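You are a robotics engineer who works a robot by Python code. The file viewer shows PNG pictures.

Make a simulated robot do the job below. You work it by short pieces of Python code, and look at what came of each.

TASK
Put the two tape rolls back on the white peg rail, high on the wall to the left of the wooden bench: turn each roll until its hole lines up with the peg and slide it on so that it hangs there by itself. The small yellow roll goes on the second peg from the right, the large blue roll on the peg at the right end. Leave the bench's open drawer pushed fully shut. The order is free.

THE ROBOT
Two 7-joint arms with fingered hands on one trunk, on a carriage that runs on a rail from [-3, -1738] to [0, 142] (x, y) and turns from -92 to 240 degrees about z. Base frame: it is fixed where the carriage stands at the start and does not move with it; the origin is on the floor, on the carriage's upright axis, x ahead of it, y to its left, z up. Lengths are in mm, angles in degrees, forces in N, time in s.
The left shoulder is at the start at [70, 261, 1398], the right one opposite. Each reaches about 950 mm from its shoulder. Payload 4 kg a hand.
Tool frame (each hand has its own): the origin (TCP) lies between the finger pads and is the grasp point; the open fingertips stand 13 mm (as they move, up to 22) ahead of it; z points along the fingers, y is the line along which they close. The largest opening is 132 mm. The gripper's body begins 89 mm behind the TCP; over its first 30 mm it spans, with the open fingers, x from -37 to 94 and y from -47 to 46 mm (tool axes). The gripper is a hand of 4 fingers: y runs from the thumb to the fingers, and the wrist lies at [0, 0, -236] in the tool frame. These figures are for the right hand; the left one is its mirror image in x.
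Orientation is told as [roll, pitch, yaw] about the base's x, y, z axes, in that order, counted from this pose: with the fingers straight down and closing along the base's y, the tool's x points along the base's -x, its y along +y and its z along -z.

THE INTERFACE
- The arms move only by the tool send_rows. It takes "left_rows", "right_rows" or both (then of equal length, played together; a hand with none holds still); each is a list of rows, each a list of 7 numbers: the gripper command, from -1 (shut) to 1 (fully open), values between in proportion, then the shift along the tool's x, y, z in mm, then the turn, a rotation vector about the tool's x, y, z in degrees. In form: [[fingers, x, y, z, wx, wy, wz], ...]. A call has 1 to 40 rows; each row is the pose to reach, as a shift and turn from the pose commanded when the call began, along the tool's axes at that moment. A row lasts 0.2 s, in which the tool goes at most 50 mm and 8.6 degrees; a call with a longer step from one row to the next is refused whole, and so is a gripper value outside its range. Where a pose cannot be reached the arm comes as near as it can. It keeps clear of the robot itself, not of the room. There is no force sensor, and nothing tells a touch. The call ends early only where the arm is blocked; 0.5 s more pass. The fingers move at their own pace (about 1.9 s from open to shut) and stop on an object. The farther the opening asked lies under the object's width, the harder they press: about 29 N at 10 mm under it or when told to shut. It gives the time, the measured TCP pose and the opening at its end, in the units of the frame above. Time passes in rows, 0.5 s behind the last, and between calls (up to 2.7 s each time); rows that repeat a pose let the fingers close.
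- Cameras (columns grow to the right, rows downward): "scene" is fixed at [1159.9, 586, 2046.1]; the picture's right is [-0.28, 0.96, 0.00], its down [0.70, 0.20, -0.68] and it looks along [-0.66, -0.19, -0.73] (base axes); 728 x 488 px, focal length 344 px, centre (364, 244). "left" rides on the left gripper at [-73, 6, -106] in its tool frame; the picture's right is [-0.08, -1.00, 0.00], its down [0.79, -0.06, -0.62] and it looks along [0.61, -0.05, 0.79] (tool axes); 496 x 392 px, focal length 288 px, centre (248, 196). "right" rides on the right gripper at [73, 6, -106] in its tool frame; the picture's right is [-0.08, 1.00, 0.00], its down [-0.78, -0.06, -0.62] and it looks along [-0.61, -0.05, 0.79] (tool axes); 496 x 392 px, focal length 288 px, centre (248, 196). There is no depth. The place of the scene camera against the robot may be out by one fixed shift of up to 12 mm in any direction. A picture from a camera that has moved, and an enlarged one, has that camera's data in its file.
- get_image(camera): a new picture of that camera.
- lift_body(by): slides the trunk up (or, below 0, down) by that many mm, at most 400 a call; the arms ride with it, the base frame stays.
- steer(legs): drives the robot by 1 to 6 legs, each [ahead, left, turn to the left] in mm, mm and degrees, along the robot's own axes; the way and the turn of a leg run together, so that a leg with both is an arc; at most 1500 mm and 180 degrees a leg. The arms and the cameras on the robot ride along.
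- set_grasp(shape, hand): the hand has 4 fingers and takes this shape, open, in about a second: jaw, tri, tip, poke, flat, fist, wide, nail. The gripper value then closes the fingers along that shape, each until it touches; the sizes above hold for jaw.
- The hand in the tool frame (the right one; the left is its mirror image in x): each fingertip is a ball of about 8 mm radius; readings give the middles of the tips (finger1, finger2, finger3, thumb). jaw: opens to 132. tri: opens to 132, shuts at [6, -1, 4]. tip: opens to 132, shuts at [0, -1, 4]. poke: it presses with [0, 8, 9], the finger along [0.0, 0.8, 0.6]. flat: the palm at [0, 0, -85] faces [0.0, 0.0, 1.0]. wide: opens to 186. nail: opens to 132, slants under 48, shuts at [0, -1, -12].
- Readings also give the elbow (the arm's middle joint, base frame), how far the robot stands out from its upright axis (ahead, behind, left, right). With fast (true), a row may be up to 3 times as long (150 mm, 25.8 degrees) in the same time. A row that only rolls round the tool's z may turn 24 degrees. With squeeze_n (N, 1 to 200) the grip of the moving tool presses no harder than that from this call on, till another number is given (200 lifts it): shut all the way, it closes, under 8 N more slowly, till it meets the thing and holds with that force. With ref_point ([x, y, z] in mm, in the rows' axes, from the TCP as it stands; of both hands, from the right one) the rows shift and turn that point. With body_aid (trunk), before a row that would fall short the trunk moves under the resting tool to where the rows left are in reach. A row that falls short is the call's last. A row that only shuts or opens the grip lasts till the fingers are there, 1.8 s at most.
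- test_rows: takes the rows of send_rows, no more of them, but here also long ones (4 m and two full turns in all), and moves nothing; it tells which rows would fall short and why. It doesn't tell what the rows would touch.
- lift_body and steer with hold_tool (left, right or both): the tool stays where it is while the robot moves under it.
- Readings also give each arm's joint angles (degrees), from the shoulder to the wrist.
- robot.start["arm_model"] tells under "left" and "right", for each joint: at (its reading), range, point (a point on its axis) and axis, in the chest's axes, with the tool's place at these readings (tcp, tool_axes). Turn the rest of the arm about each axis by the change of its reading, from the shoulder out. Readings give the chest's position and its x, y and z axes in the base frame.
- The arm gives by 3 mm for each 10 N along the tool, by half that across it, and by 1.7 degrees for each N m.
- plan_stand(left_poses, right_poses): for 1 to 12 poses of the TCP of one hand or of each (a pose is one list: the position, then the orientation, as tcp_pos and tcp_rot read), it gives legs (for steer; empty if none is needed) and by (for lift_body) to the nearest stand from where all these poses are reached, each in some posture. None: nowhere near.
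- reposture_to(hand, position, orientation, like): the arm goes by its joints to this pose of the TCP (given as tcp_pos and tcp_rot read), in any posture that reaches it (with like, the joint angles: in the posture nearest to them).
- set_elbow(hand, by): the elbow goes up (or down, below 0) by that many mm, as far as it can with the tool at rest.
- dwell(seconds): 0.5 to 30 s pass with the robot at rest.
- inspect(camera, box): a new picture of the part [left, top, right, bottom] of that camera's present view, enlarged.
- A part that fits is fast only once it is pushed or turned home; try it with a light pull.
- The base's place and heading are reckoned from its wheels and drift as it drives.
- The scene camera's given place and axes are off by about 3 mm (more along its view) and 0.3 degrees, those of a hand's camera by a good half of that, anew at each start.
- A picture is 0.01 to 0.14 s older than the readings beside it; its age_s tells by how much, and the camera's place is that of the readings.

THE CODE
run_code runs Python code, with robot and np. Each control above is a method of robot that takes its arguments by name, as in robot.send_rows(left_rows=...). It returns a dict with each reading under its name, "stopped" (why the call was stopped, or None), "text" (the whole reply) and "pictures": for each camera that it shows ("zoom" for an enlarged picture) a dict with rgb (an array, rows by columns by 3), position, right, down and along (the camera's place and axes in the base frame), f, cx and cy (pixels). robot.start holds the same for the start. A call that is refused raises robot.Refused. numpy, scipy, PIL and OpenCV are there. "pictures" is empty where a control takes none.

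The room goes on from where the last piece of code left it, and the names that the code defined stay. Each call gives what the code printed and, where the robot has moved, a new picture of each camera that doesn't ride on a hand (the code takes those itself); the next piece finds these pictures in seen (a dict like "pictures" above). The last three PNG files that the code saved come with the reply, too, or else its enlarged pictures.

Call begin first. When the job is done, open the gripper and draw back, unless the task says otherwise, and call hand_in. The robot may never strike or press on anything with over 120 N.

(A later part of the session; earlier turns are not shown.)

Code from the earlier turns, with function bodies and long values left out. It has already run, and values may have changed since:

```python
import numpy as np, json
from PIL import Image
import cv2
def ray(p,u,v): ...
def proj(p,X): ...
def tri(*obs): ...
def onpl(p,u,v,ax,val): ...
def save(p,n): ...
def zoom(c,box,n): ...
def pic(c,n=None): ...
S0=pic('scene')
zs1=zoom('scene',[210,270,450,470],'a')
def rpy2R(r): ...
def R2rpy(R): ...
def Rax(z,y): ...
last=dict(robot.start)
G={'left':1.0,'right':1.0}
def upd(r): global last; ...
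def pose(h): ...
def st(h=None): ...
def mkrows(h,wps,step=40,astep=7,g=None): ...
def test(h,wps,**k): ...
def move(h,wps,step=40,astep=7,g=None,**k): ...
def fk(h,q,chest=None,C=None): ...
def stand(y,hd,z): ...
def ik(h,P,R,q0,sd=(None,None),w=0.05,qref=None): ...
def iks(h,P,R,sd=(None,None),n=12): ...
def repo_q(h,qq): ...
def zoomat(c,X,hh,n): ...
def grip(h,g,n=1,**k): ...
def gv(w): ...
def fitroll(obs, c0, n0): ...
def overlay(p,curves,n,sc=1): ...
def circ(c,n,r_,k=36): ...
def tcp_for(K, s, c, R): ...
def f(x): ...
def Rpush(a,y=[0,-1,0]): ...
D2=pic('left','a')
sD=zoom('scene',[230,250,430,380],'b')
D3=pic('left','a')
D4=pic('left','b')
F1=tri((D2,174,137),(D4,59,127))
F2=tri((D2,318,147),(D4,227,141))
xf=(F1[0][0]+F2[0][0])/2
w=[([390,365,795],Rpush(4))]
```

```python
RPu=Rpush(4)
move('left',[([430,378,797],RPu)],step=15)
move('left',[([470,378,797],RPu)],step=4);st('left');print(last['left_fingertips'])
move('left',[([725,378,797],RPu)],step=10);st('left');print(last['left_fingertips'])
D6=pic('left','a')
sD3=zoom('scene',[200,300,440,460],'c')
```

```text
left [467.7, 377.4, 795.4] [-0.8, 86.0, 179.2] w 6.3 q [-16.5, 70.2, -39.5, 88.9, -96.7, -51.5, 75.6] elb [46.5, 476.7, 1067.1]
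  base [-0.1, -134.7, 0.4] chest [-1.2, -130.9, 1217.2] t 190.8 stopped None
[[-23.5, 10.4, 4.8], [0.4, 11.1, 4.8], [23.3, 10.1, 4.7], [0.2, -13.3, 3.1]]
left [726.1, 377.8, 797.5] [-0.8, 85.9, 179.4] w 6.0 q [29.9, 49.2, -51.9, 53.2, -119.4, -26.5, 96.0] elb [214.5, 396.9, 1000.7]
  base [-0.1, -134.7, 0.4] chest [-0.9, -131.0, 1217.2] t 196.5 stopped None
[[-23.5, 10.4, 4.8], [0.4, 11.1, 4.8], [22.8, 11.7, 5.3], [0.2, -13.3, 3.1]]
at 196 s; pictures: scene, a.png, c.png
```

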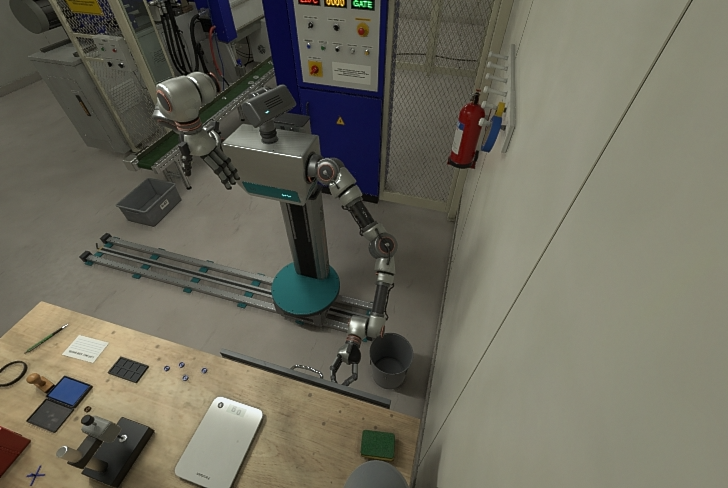

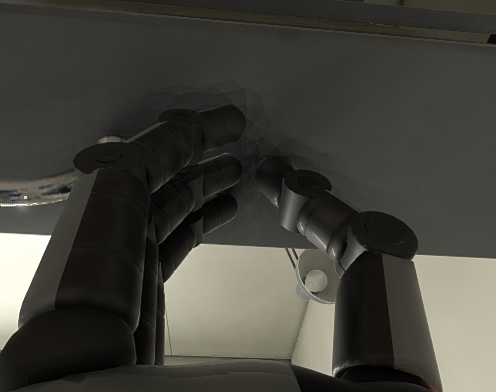

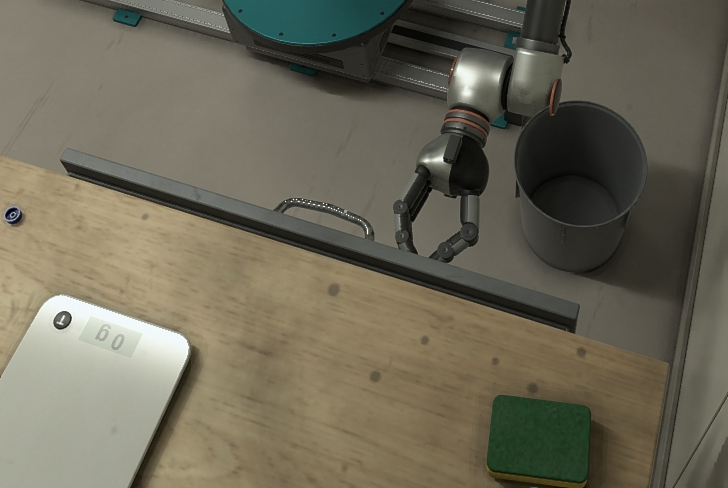

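```python
def stepx(dx):
    P,R=pose('left');d=R.T@np.array([dx,0,0.])
    return upd(robot.send_rows(left_rows=[[G['left']]+[float(x) for x in d*k]+[0,0,0] for k in (0.5,1,1)]))
x0=pose('left')[0][0];cmd=x0;prev=pic('left')['rgb'].astype(float)
for i in range(13):
    r=stepx(5);cmd+=5
    im=pic('left')['rgb'].astype(float);df=np.abs(cv2.GaussianBlur(im-prev,(5,5),0))[0:50].mean(),np.abs(cv2.GaussianBlur(im-prev,(5,5),0))[245:340,160:330].mean();prev=im
    x=pose('left')[0][0];print(round(cmd,1),last['left_tcp_pos'],'lag',round(cmd-x,1),np.round(df,2),last['left_gripper_width'],r['stopped'])
    if cmd-x>4 or r['stopped']: break
print(last['left_fingertips'])
D7=pic('left','a')
sD3=zoom('scene',[200,300,440,460],'c')
```

```text
731.1 [731.4, 378.2, 798.2] lag -0.3 [2.5 8.8] 6.3 None
736.1 [734.5, 377.3, 797.6] lag 1.6 [2.2 8.1] 6.8 None
741.1 [740.6, 377.6, 797.7] lag 0.5 [2.  9.7] 6.1 None
746.1 [743.5, 378.8, 798.4] lag 2.6 [0.7 3.6] 6.3 None
751.1 [750.7, 378.0, 797.3] lag 0.4 [ 3.5 11.4] 6.4 None
756.1 [755.2, 378.4, 796.7] lag 0.9 [ 5.9 17.5] 6.7 None
761.1 [761.7, 378.2, 797.5] lag -0.6 [ 3.2 10.6] 6.3 None
766.1 [765.4, 378.0, 796.7] lag 0.7 [ 5.5 17.2] 6.4 None
771.1 [770.7, 377.6, 798.1] lag 0.4 [ 5.5 14.6] 6.5 None
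776.1 [775.5, 377.9, 796.1] lag 0.6 [ 3.1 14.6] 6.5 None
781.1 [779.7, 378.2, 797.8] lag 1.4 [ 5.5 14.8] 6.0 None
786.1 [784.9, 378.7, 797.9] lag 1.2 [ 1.3 10.4] 6.7 None
791.1 [789.5, 377.4, 797.4] lag 1.6 [ 5.  14.2] 6.7 None
[[-23.5, 10.4, 4.8], [0.4, 11.1, 4.8], [22.6, 10.7, 5.4], [0.2, -13.3, 3.1]]
at 207 s; pictures: scene, a.png, c.png
```

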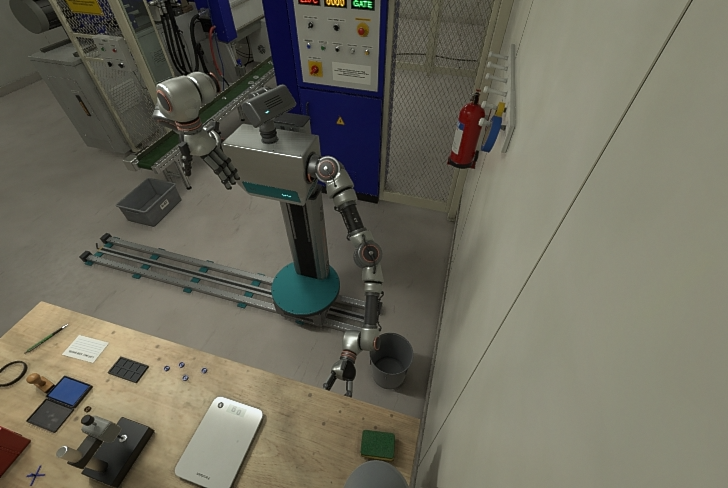

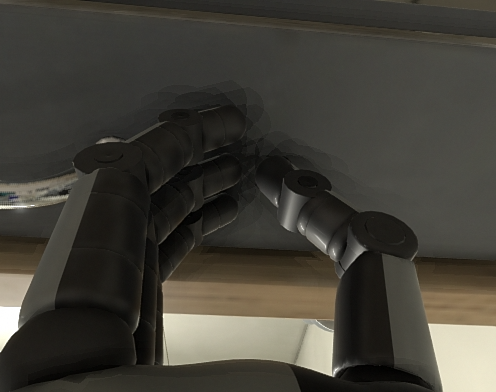

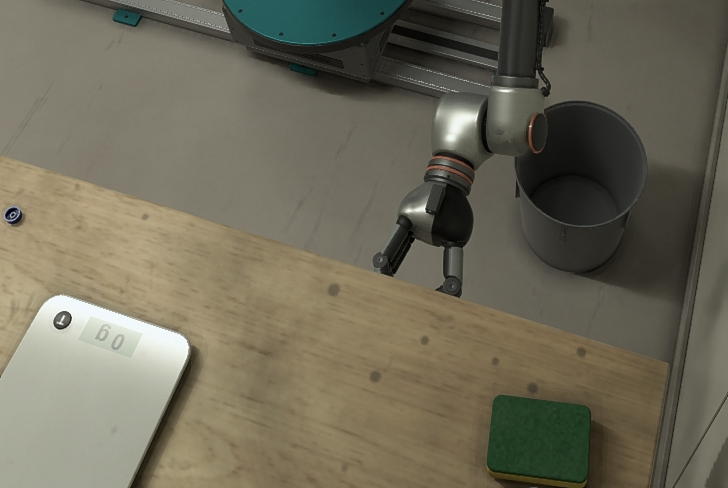

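```python
r=test('left',[([850,378,797],RPu)])
for i in range(8):
    r=stepx(4);cmd+=4
    p=pic('left');im=p['rgb'].astype(float)
    col=im[235:380,230:300].mean((1,2));edge=235+int(np.argmax(np.diff(col)))
    x=pose('left')[0][0];print(round(cmd,1),last['left_tcp_pos'],'lag',round(cmd-x,1),'bench edge row',edge,last['left_gripper_width'],r['stopped'])
    if cmd-x>5 or r['stopped']: break
print(last['left_fingertips']);st('left')
D7=pic('left','a')
```

```text
left hand would fall short: row 2 (row 2: the arm is stretched; short by 24.0 mm and 0.0 degrees; the last pose is in reach with the trunk moved by -150.0 mm; with body_aid the robot looks for a place from which the rows are in reach)
left fingertips at the last pose, as now bent (base frame): [[855.0, 369.0, 774.0], [857.0, 368.0, 797.0], [859.0, 368.0, 820.0], [855.0, 392.0, 797.0]]
795.1 [794.7, 377.6, 797.0] lag 0.4 bench edge row 321 6.2 None
799.1 [798.4, 377.6, 797.1] lag 0.7 bench edge row 327 6.2 None
803.1 [802.3, 378.7, 798.0] lag 0.8 bench edge row 334 7.0 None
807.1 [806.8, 379.3, 796.2] lag 0.3 bench edge row 340 6.1 None
811.1 [811.2, 379.1, 799.2] lag -0.1 bench edge row 348 5.8 None
815.1 [815.3, 377.6, 797.8] lag -0.2 bench edge row 357 6.3 None
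819.1 [819.5, 376.7, 797.9] lag -0.4 bench edge row 332 6.3 None
823.1 [823.3, 377.6, 798.2] lag -0.2 bench edge row 338 6.3 None
[[-23.5, 10.4, 4.8], [0.4, 11.1, 4.8], [23.4, 11.0, 5.0], [0.2, -13.3, 3.1]]
left [823.3, 377.6, 798.2] [-1.0, 85.9, 179.2] w 6.3 q [52.0, 31.9, -68.0, 16.1, -139.1, -32.2, 123.7] elb [335.7, 304.6, 1022.9]
  base [-0.1, -134.7, 0.4] chest [0.3, -129.8, 1216.3] t 212.9 stopped None
at 213 s; pictures: scene, a.png
```

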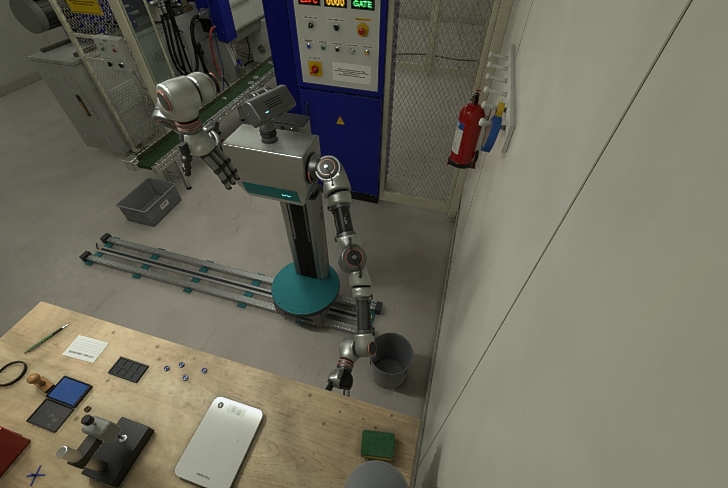

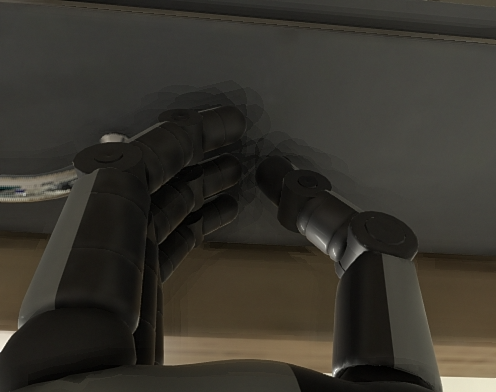

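```python
move('left',[([640,378,830],RPu)],step=20);st('left')
upd(robot.steer(legs=[[0,110,0]]));st('left')
upd(robot.lift_body(by=-100));st('left')
move('left',[([620,450,800],Rpush(25))],step=25,g=1);upd(robot.dwell(seconds=1));st('left')
E1=pic('left','a')
move('left',[([650,540,790],Rpush(25))],step=25,g=1);upd(robot.dwell(seconds=.5));st('left')
E2=pic('left','b')
```

```text
left [639.3, 379.8, 829.3] [4.8, 85.6, -175.2] w 6.4 q [10.9, 59.7, -40.5, 74.9, -103.8, -27.6, 80.0] elb [129.4, 439.1, 1019.8]
  base [-0.1, -134.7, 0.4] chest [-1.4, -131.1, 1217.9] t 215.3 stopped None
left [640.3, 490.5, 830.0] [4.3, 85.8, -175.8] w 6.4 q [11.0, 59.6, -40.7, 74.7, -104.1, -27.8, 80.4] elb [126.6, 551.7, 1017.3]
  base [-0.2, -21.6, 0.5] chest [-0.2, -21.9, 1218.1] t 217.1 stopped None
left [639.2, 489.4, 729.5] [4.3, 85.9, -175.8] w 6.4 q [11.1, 59.5, -40.7, 74.5, -104.4, -27.8, 80.6] elb [125.3, 551.9, 924.4]
  base [-0.2, -21.5, 0.5] chest [-0.5, -21.2, 1120.2] t 218.9 stopped None
left [621.0, 450.8, 799.1] [0.2, 65.0, -179.6] w 131.5 q [18.5, 74.1, -54.0, 106.2, -23.9, -29.2, 11.6] elb [122.2, 594.0, 1006.0]
  base [-0.2, -21.5, 0.5] chest [-0.1, -21.0, 1120.1] t 221.1 stopped None
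left [649.1, 539.9, 790.6] [0.1, 65.0, 179.7] w 131.5 q [14.9, 72.3, -44.1, 88.6, -30.2, -10.5, 16.8] elb [121.9, 587.8, 998.2]
  base [-0.2, -21.5, 0.5] chest [-0.2, -21.0, 1120.1] t 223.0 stopped None
at 223 s; pictures: scene, a.png, b.png
```

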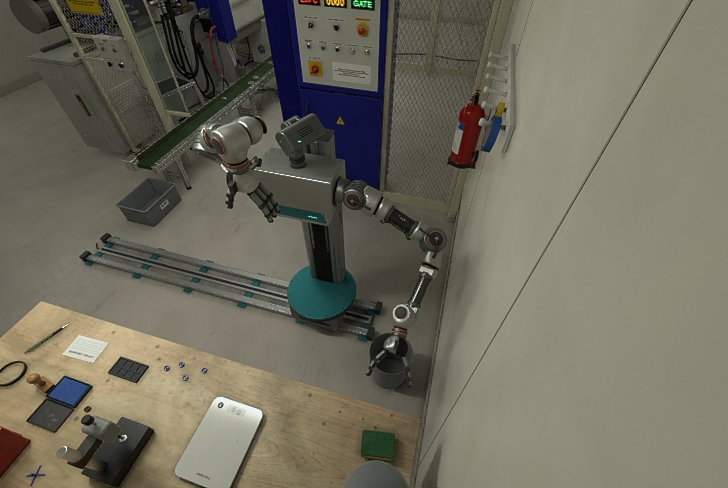

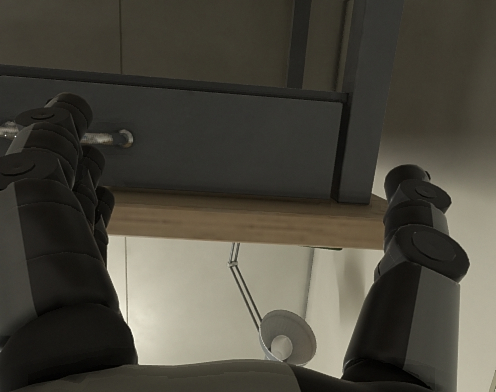

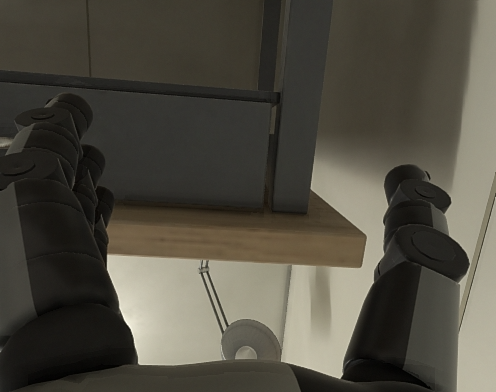

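```python
print('front corner',tri((E1,342,103),(E2,271,104)),tri((E1,331,198),(E2,264,207)));print('leg',tri((E1,369,204),(E2,307,213)),tri((E1,339,202),(E2,273,211)))
print('bench corner underside',onpl(E2,366,236,2,860))
move('left',[([700,380,790],RPu)],step=25,g=gv(6));grip('left',gv(6),3)
r=test('left',[([815,380,790],RPu),([870,380,790],RPu)])
move('left',[([800,380,790],RPu)],step=15);move('left',[([815,380,790],RPu)],step=5);st('left')
cmd=pose('left')[0][0]
for i in range(10):
    r=stepx(3.5);cmd+=3.5
    p=pic('left','p%d'%(i%2))
    x=pose('left')[0][0];print(round(cmd,1),last['left_tcp_pos'],'lag',round(cmd-x,1),last['left_gripper_width'],last['left_fingertips'],r['stopped'])
    if cmd-x>4.5 or r['stopped'] or cmd>843: break
st('left')
```

```text
front corner (array([849.7, 567.6, 739.6]), array([0.1, 0.1])) (array([846.6, 569.3, 855.6]), array([0.1, 0.1]))
leg (array([851.9, 622.3, 861.4]), array([0.1, 0.1])) (array([846.8, 580.4, 860. ]), array([0.1, 0.1]))
bench corner underside [778.  662.5 860. ]
w 6.1 [[-22.6, 7.8, 3.8], [-0.1, 8.1, 4.1], [22.8, 7.7, 4.0], [0.1, -9.0, 0.9]] None
every row is in reach
left fingertips at the last pose, as now bent (base frame): [[874.0, 372.0, 767.0], [875.0, 372.0, 790.0], [877.0, 372.0, 813.0], [872.0, 389.0, 790.0]]
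left [814.5, 377.7, 790.2] [4.7, 86.2, -175.3] w 5.7 q [33.1, 35.5, -36.4, 58.3, -101.3, -11.0, 59.8] elb [260.2, 445.2, 871.1]
  base [-0.2, -21.5, 0.5] chest [-1.1, -20.6, 1117.4] t 228.8 stopped None
818.0 [818.0, 379.2, 789.3] lag 0.0 5.7 [[-23.2, 11.1, 4.9], [0.0, 11.5, 5.8], [23.3, 10.2, 5.2], [0.3, -11.7, 3.5]] None
821.5 [821.0, 377.7, 788.3] lag 0.5 5.7 [[-23.2, 11.1, 4.9], [0.0, 11.5, 5.8], [23.3, 10.2, 5.2], [0.3, -11.7, 3.5]] None
825.0 [825.3, 378.7, 789.9] lag -0.3 5.7 [[-23.2, 11.1, 4.9], [0.0, 11.5, 5.8], [23.3, 10.2, 5.2], [0.3, -11.7, 3.5]] None
828.5 [827.2, 379.6, 788.3] lag 1.3 5.8 [[-23.2, 11.1, 4.9], [0.0, 11.5, 5.8], [23.3, 10.2, 5.2], [0.3, -11.7, 3.5]] None
832.0 [827.3, 378.5, 788.4] lag 4.7 6.4 [[-23.2, 11.1, 4.9], [0.0, 11.5, 5.8], [23.1, 9.6, 4.8], [0.3, -11.7, 3.5]] None
left [827.3, 378.5, 788.4] [2.7, 86.3, -177.6] w 6.4 q [37.6, 35.7, -42.0, 54.0, -105.2, -12.5, 67.4] elb [275.9, 443.7, 883.5]
  base [-0.2, -21.5, 0.5] chest [-0.1, -21.2, 1118.3] t 232.3 stopped None
at 232 s; pictures: scene, p1.png, p0.png
```

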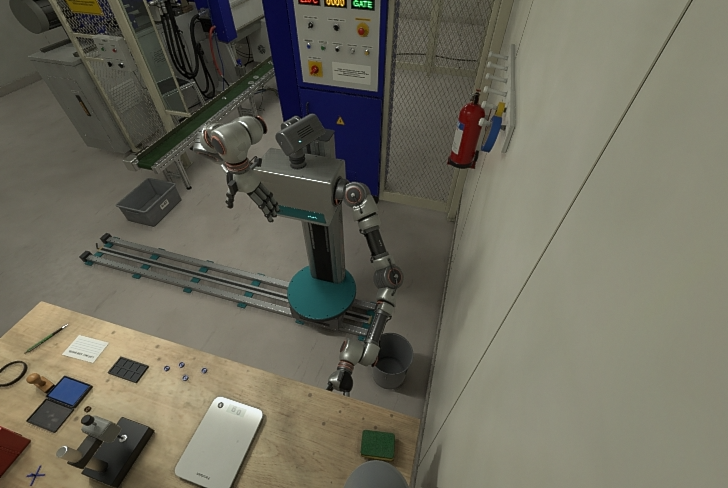

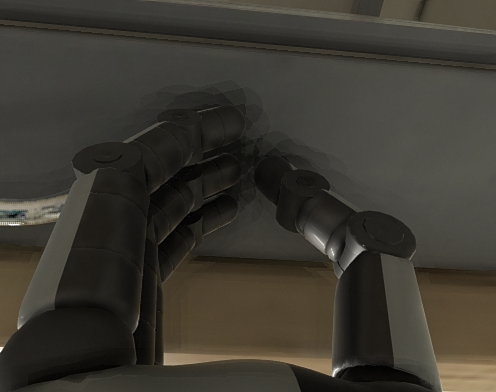

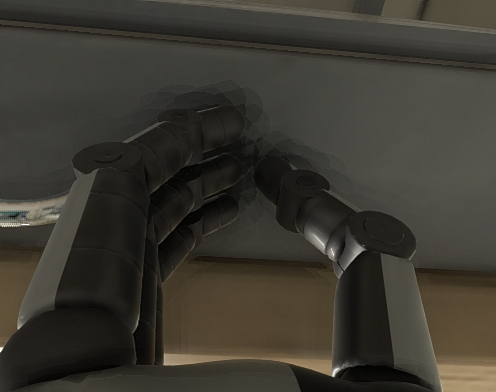

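```python
r=stepx(3.5);cmd+=3.5;print(round(cmd,1),last['left_tcp_pos'],r['stopped'])
stepx(-12);print(last['left_tcp_pos'])
move('left',[([700,380,790],RPu)],step=15)
move('left',[([620,450,800],Rpush(25))],step=25,g=1);upd(robot.dwell(seconds=2));st('left')
E3=pic('left','a');e3=zoom('left',[270,70,410,220],'b')
move('left',[([650,540,790],Rpush(25))],step=25,g=1);upd(robot.dwell(seconds=.5));st('left')
e4=zoom('left',[200,70,340,230],'c')
```

```text
835.5 [827.0, 376.4, 789.0] None
[824.3, 378.3, 790.9]
left [620.2, 450.7, 800.8] [-0.5, 65.3, 179.2] w 131.6 q [11.0, 72.1, -44.4, 107.2, -20.5, -28.7, 4.7] elb [112.4, 590.7, 987.1]
  base [-0.2, -21.5, 0.5] chest [-0.3, -20.9, 1117.3] t 240.4 stopped None
left [649.5, 540.2, 788.4] [-0.1, 64.7, -179.9] w 131.6 q [11.8, 71.0, -40.0, 91.0, -19.8, -12.7, 4.6] elb [115.2, 585.7, 985.7]
  base [-0.2, -21.4, 0.5] chest [-0.3, -20.8, 1117.3] t 242.2 stopped None
at 242 s; pictures: scene, a.png, b.png, c.png
```

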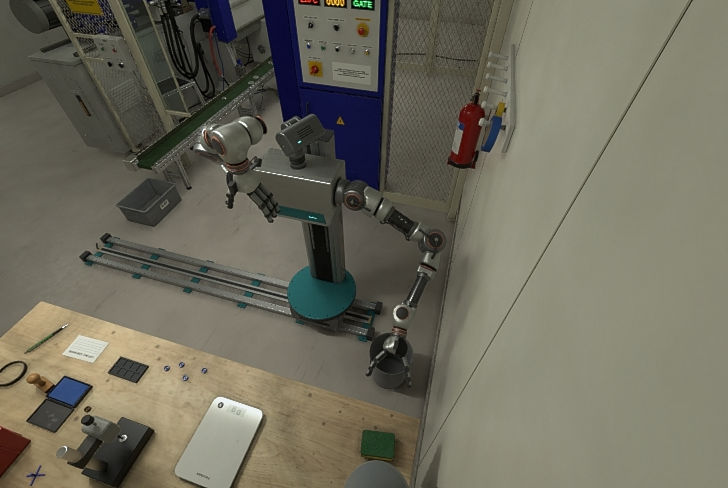

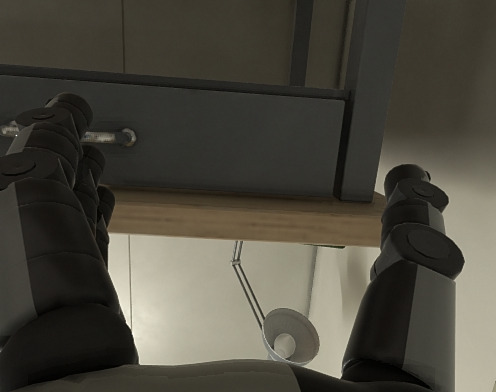

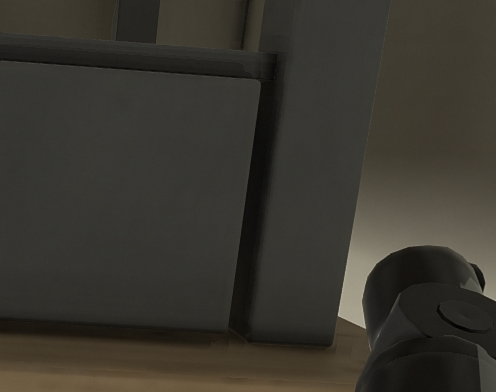

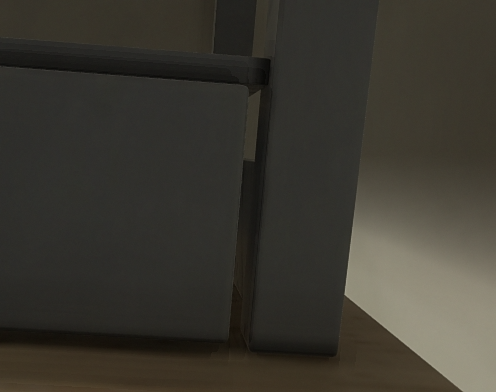

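```python
print('front',tri((e3,230,331),(e4,229,340)),tri((e3,260,81),(e4,248,85)));print('leg',tri((e3,250,342),(e4,250,349)),tri((e3,335,346),(e4,338,354)))
move('left',[([540,380,800],Rpush(25))],step=25)
upd(robot.steer(legs=[[0,-120,0]]));upd(robot.lift_body(by=200));upd(robot.dwell(seconds=2));st()
zoom('scene',[450,70,550,170],'a')
S9=pic('scene')
Image.fromarray(np.vstack([S0['rgb'][290:,:460],S9['rgb'][290:,:460]])).resize((920,792)).save('b.png')
```

```text
front (array([851.5, 570.1, 857.5]), array([0.1, 0.1])) (array([856.2, 569.5, 738.8]), array([0.1, 0.1]))
leg (array([852.1, 580.9, 862.1]), array([0.4, 0.4])) (array([853.5, 624.7, 862.2]), array([0.1, 0.1]))
left [540.5, 261.5, 1000.6] [0.6, 64.9, -179.5] w 131.6 q [-3.1, 73.4, -40.1, 124.0, -28.0, -43.4, 7.7] elb [82.4, 475.1, 1188.2]
right [481.0, -86.3, 1534.1] [0.0, 0.0, 0.5] w 131.6 q [143.4, -7.4, -92.5, 48.8, 139.1, -115.3, -23.3] elb [292.8, -320.4, 1610.1]
  base [-4.7, -141.6, 0.5] chest [0.1, -140.6, 1316.6] t 250.8 stopped None
at 251 s; pictures: scene, a.png, b.png
```

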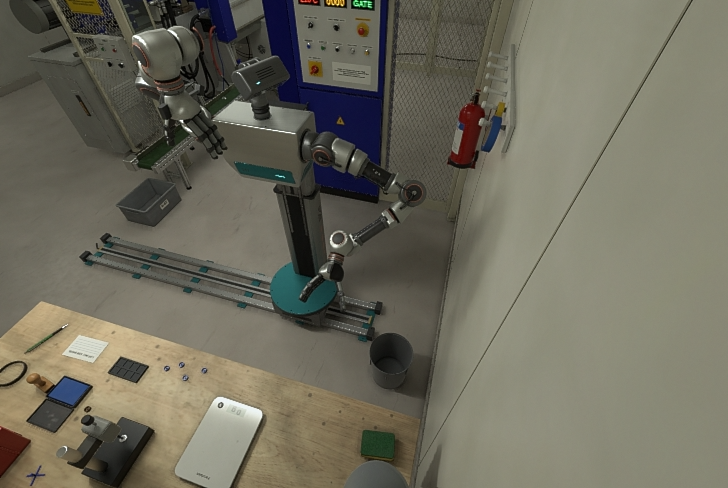

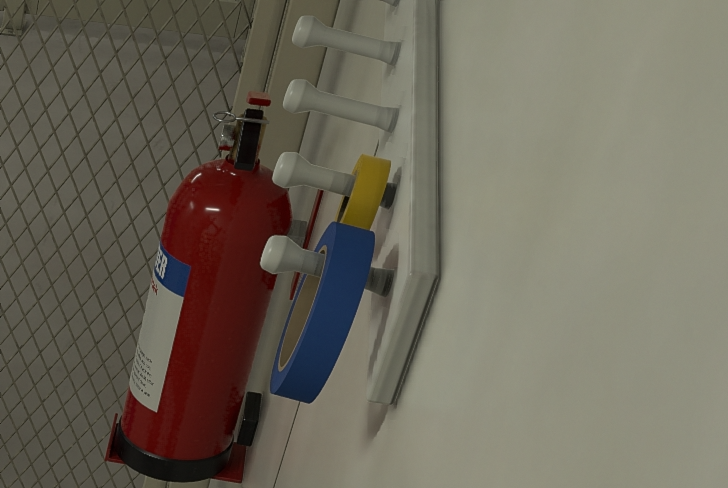

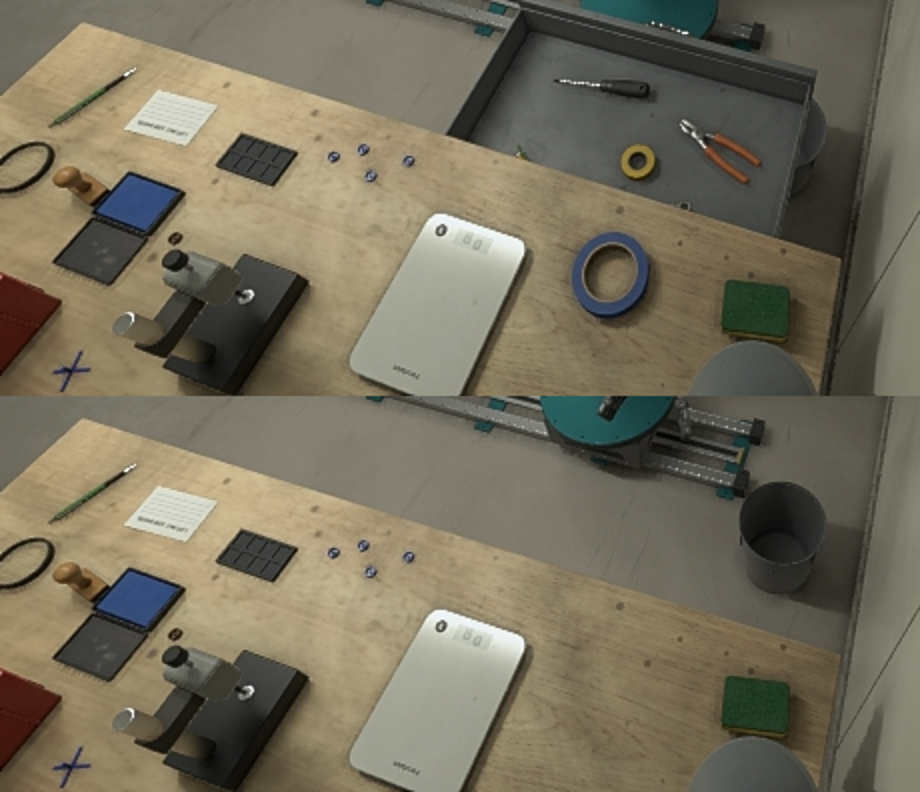

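Request:
hand_in()

```text
Handed in.
```

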